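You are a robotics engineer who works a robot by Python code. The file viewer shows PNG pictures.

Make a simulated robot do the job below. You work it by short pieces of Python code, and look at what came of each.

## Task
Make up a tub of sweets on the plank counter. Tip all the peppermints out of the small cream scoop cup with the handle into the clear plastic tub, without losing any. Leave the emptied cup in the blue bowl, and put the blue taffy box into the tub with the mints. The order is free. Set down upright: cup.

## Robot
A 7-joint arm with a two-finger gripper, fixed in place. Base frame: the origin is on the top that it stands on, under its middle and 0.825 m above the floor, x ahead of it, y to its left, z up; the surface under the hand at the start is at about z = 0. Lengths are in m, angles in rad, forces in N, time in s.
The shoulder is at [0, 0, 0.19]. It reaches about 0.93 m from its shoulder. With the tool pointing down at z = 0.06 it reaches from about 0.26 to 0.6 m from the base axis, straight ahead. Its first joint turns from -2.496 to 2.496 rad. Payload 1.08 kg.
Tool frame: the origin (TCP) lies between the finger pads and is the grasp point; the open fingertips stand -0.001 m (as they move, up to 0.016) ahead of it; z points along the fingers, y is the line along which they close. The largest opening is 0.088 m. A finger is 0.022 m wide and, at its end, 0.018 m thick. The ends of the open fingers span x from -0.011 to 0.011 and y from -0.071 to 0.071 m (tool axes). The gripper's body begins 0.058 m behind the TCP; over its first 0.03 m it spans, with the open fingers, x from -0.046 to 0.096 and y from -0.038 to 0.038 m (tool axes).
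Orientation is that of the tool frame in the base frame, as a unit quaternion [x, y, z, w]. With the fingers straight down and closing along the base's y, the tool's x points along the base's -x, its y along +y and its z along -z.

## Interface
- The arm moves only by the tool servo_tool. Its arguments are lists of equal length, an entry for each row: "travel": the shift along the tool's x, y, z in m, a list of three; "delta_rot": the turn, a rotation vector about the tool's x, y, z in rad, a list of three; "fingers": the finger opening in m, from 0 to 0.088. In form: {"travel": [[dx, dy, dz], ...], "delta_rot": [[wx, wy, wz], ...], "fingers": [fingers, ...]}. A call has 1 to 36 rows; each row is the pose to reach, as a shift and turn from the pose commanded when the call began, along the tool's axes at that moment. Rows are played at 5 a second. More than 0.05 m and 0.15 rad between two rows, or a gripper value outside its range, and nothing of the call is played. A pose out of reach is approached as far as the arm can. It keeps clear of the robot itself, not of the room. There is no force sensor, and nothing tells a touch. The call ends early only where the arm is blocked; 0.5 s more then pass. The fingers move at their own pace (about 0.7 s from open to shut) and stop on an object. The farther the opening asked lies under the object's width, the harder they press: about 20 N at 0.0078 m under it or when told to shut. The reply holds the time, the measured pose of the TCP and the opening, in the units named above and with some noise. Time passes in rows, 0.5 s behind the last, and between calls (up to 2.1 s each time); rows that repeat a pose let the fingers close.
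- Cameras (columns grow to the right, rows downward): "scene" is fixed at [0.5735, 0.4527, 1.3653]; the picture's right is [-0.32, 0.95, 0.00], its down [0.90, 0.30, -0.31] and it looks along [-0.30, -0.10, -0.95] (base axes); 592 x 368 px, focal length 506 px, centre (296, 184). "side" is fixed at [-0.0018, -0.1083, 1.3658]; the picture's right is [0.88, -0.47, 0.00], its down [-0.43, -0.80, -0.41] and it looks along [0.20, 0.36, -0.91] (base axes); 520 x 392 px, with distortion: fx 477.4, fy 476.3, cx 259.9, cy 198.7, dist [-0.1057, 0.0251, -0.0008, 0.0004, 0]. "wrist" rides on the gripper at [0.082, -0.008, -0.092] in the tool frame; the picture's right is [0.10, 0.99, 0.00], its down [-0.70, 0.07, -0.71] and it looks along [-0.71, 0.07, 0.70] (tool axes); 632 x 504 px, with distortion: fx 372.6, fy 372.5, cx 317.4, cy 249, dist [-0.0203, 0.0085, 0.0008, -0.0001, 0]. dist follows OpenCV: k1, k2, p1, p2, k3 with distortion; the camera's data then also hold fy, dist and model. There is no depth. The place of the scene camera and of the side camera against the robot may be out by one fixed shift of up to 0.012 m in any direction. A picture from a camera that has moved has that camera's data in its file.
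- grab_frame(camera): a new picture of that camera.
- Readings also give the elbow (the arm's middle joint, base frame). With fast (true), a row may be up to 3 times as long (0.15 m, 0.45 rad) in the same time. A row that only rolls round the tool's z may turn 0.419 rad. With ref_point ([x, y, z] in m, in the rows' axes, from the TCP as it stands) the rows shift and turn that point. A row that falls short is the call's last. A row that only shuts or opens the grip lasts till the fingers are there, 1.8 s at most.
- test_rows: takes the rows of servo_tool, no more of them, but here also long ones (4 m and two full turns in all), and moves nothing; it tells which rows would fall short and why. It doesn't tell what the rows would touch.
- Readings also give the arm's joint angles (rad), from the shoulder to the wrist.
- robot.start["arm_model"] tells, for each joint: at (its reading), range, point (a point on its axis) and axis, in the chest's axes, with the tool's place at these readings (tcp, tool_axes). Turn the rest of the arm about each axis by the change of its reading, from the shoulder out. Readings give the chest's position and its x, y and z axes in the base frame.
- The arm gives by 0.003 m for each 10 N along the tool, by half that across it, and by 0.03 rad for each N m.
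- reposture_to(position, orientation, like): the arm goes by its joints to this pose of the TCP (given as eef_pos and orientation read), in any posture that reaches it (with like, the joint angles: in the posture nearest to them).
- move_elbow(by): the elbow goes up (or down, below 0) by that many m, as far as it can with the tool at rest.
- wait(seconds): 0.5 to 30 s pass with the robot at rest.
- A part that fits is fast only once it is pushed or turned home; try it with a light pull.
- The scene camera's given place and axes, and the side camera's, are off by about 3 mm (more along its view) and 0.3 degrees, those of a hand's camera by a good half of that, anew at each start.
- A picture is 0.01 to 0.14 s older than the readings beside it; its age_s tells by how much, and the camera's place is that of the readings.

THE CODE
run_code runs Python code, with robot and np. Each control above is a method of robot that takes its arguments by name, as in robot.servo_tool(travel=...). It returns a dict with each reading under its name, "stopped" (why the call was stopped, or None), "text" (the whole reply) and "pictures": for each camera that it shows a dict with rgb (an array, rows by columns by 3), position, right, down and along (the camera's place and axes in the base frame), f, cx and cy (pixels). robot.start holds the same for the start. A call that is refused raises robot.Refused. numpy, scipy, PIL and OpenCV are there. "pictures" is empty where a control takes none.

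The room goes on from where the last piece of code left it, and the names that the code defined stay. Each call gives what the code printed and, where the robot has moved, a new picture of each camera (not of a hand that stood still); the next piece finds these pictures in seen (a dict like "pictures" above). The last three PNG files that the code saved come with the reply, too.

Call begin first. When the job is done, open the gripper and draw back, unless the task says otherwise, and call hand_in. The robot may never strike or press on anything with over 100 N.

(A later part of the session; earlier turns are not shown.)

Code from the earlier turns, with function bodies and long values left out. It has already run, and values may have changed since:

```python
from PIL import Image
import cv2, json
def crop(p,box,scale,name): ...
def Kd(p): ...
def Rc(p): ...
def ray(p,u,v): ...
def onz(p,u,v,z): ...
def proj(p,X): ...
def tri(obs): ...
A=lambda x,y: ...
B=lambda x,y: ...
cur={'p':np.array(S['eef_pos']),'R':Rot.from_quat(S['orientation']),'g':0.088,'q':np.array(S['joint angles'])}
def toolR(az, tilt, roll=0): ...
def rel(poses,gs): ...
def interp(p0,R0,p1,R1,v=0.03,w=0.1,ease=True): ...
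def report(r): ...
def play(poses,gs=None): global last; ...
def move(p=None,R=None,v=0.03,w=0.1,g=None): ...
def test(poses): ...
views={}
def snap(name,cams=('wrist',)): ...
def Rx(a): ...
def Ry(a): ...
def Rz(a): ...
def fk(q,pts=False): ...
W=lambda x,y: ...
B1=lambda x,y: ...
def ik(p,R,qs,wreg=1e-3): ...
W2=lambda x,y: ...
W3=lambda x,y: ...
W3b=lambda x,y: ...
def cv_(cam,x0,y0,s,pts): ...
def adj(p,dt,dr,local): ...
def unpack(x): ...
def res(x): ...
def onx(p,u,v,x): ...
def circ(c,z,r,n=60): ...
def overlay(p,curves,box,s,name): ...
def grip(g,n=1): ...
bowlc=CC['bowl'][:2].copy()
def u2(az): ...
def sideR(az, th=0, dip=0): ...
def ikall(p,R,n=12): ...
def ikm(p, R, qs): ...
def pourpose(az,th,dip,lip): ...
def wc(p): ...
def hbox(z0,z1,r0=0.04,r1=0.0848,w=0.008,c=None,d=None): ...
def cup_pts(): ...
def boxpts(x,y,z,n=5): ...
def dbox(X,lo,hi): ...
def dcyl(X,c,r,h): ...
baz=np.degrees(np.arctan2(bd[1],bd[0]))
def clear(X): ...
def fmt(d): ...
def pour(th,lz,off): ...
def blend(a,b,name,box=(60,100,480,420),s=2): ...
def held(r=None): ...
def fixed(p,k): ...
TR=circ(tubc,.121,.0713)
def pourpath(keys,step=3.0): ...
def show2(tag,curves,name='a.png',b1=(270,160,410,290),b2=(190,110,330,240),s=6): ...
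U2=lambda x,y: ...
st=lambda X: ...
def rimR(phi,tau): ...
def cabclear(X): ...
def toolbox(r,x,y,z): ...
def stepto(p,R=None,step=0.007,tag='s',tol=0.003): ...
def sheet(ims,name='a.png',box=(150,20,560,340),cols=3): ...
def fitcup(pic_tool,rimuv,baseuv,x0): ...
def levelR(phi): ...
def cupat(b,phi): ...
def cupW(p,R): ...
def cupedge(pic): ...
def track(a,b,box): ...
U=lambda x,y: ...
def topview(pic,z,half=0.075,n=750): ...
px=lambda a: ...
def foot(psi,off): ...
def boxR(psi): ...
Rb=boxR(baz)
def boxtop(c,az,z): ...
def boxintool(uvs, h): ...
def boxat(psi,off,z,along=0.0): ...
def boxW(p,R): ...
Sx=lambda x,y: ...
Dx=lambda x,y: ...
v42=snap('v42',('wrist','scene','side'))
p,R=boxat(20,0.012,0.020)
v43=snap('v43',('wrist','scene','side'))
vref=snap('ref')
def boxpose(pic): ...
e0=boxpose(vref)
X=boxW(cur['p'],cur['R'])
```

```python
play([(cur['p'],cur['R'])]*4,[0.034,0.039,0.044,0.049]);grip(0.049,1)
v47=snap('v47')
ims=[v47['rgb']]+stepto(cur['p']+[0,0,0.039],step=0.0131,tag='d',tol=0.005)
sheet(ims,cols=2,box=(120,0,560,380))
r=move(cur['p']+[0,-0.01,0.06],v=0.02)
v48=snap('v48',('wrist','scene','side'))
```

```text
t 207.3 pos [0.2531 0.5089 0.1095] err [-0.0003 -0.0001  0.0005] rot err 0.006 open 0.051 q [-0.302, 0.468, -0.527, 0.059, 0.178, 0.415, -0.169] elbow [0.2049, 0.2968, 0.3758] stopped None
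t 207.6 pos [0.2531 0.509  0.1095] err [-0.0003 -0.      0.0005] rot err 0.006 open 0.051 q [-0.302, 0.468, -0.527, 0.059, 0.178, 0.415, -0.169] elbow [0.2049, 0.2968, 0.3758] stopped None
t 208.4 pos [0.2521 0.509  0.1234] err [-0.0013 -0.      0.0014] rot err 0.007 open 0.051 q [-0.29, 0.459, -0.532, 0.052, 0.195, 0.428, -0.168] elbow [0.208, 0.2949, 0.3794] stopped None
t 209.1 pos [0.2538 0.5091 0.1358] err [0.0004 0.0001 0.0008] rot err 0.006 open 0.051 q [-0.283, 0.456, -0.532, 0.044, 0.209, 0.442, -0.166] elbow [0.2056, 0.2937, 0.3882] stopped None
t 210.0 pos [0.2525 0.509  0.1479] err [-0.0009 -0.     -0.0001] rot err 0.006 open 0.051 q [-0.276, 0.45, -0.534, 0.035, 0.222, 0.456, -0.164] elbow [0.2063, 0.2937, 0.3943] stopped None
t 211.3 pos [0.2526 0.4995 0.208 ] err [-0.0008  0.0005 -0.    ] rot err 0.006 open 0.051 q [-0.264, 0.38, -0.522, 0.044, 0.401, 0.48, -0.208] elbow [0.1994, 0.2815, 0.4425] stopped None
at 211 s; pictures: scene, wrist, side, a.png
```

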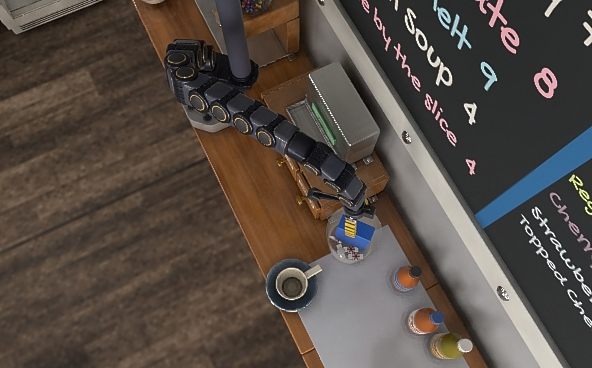

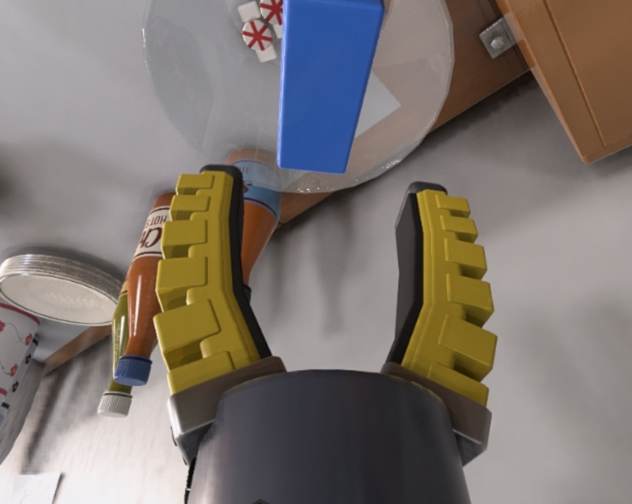

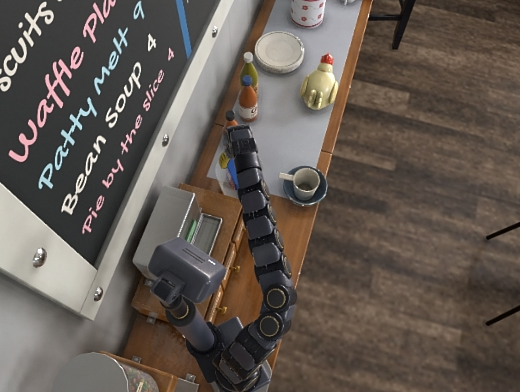

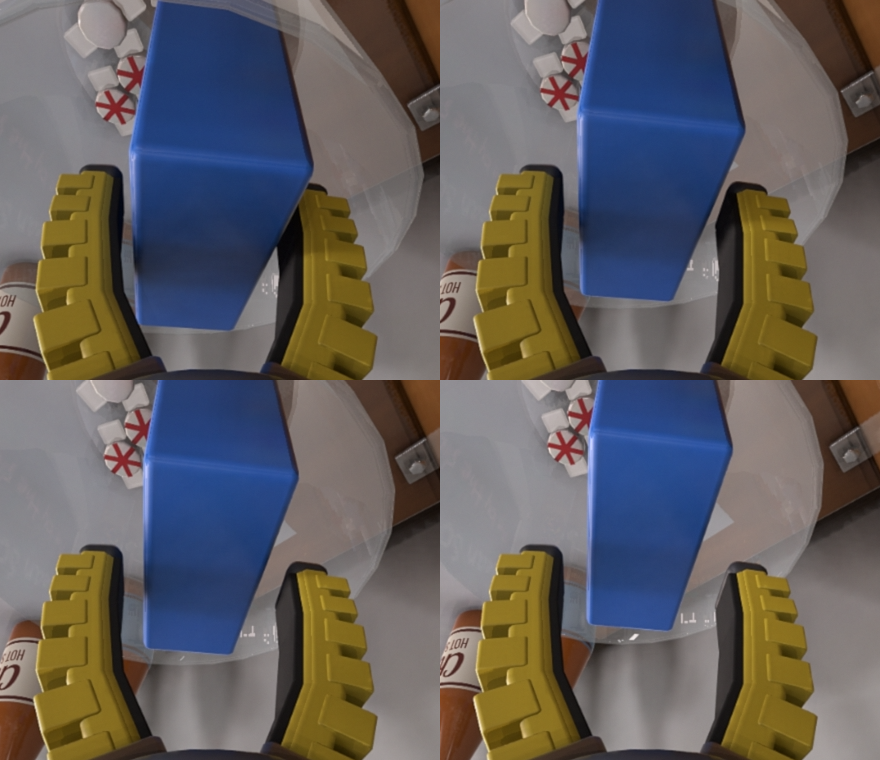

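```python
way=[(np.array([0.29,0.40,0.29]),toolR(70,-5)),(np.array([0.33,0.12,0.38]),toolR(30,0))]
t=test(way)['text'];print(t)
if t.startswith('every'):
    r=move(*way[0],v=0.025,w=0.08)
    grip(0.088,2)
    v49=snap('v49')
    crop(v49,(20,20,520,320),3,'a.png')
    r=move(*way[1],v=0.03,w=0.08)
    robot.wait(seconds=2)
    v50=snap('v50',('wrist','scene','side'))
    a=np.hstack([views['v3_scene']['rgb'][0:368,130:490],views['v50_scene']['rgb'][0:368,130:490]])
    Image.fromarray(a).resize((a.shape[1]*2,a.shape[0]*2),Image.LANCZOS).save('b.png')
    show2('v50',[TR,circ(bowlc,.0564,.067),circ(bowlc,.089,.04)],name='c.png',b1=(255,190,395,320),b2=(200,110,340,240),s=6)
```

```text
every row is in reach
t 213.5 pos [0.2881 0.3997 0.2908] err [-0.0019 -0.0003  0.0008] rot err 0.01 open 0.051 q [-0.295, 0.295, -0.405, 0.082, 0.466, 0.607, -0.168] elbow [0.2044, 0.2543, 0.5197] stopped None
t 214.2 pos [0.288  0.3997 0.2907] err [-0.002  -0.0003  0.0007] rot err 0.002 open 0.0882 q [-0.297, 0.295, -0.403, 0.082, 0.466, 0.607, -0.161] elbow [0.2044, 0.2543, 0.5197] stopped None
t 217.6 pos [0.3281 0.1209 0.3808] err [-0.0019  0.0009  0.0008] rot err 0.007 open 0.0882 q [-0.052, 0.045, -0.236, 0.365, 0.468, 0.511, -0.424] elbow [0.1455, 0.0997, 0.637] stopped None
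at 220 s; pictures: scene, wrist, side, a.png, b.png, c.png
```

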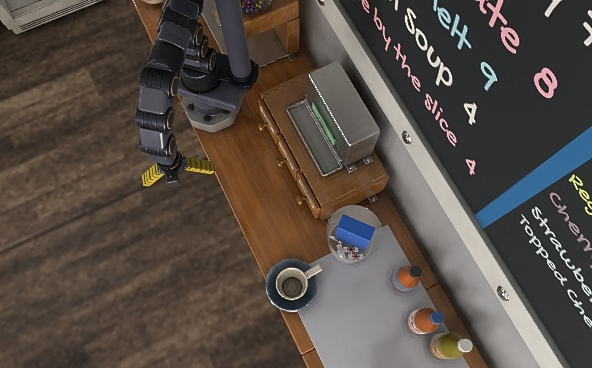

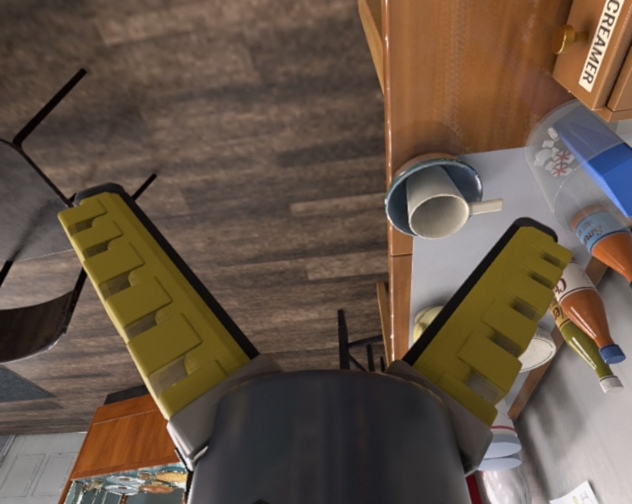

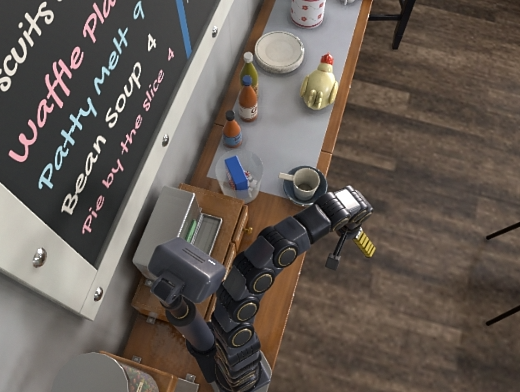

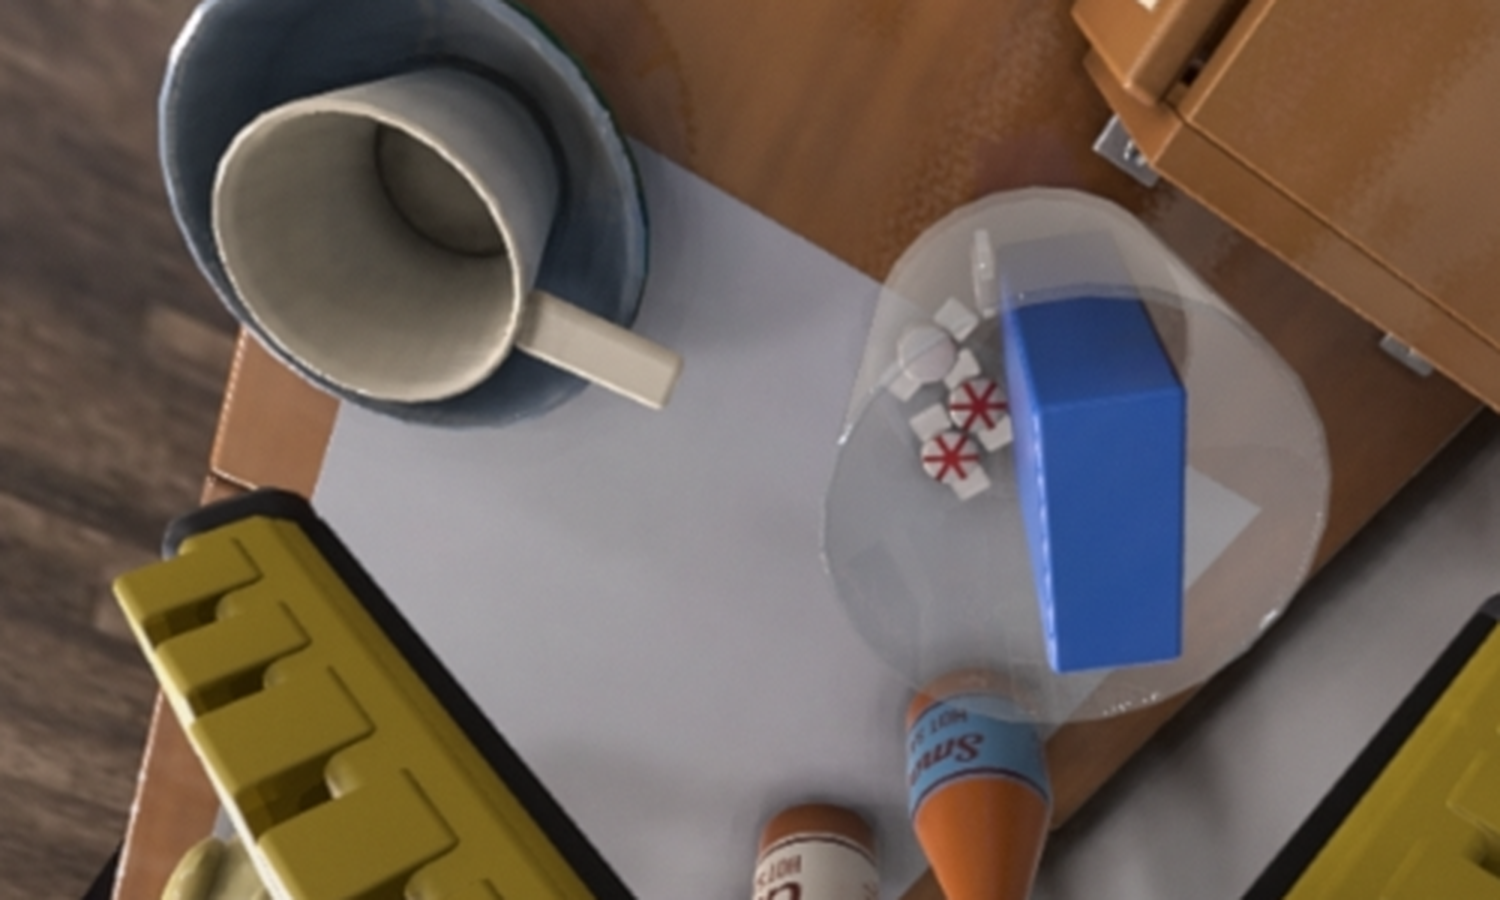

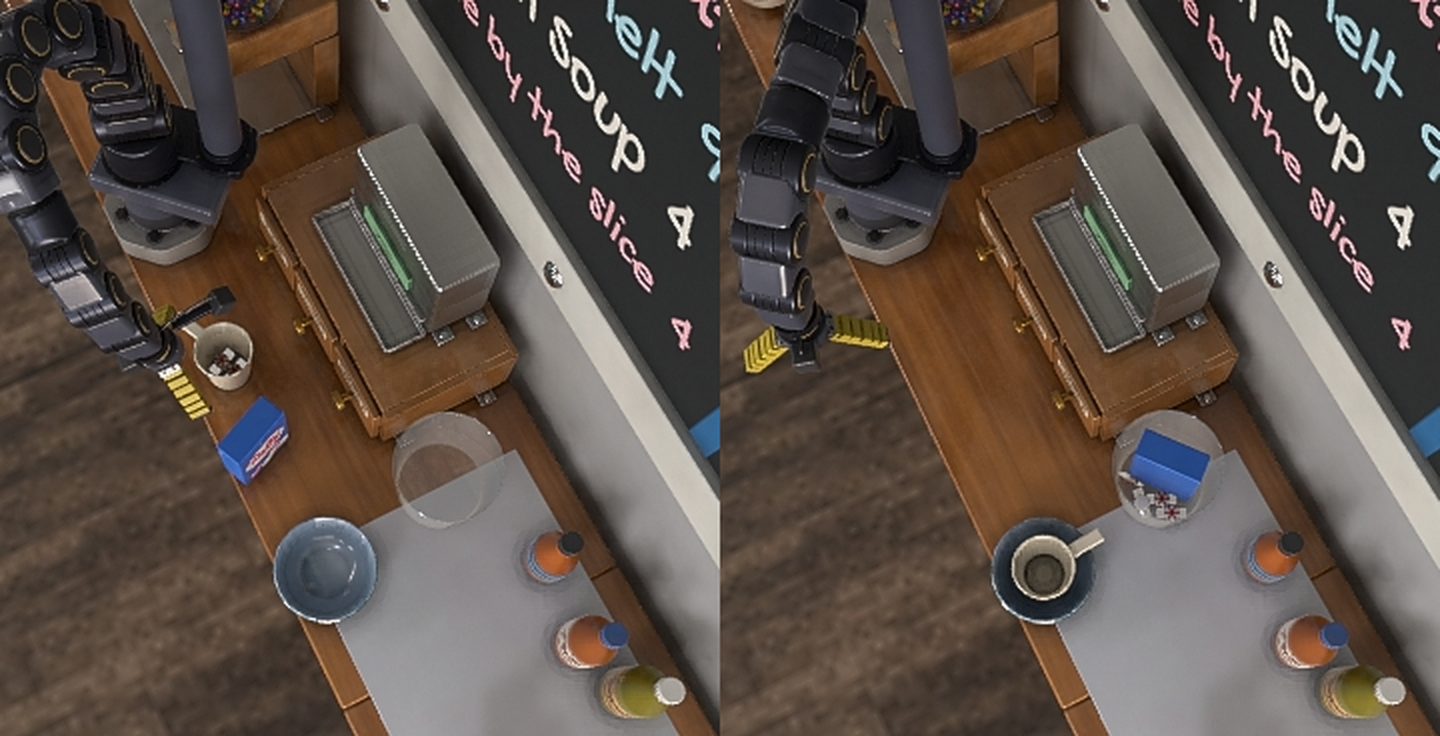

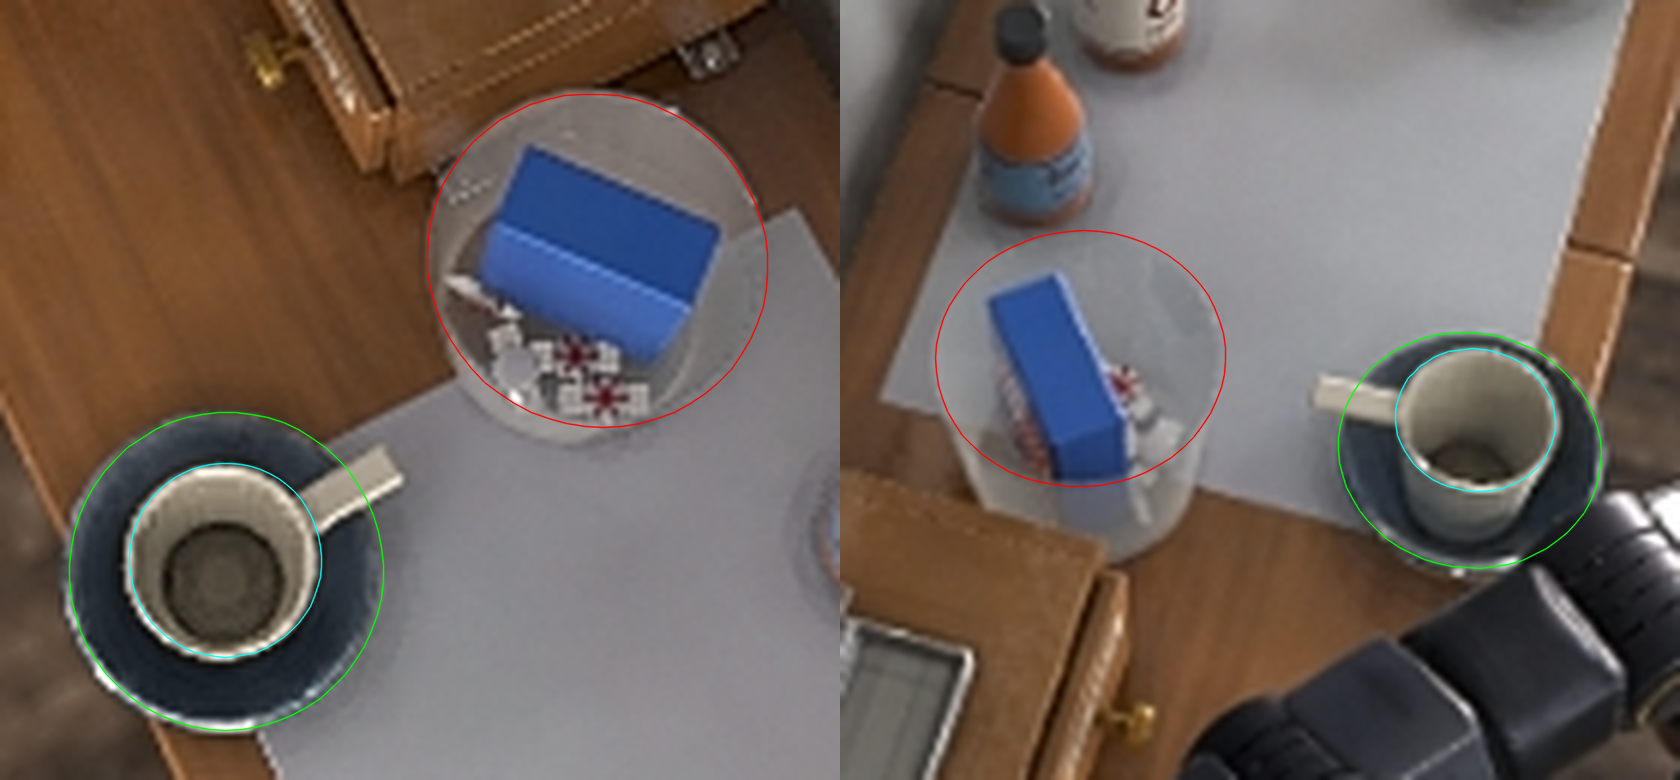

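Request:
hand_in()

```text
Handed in.
```

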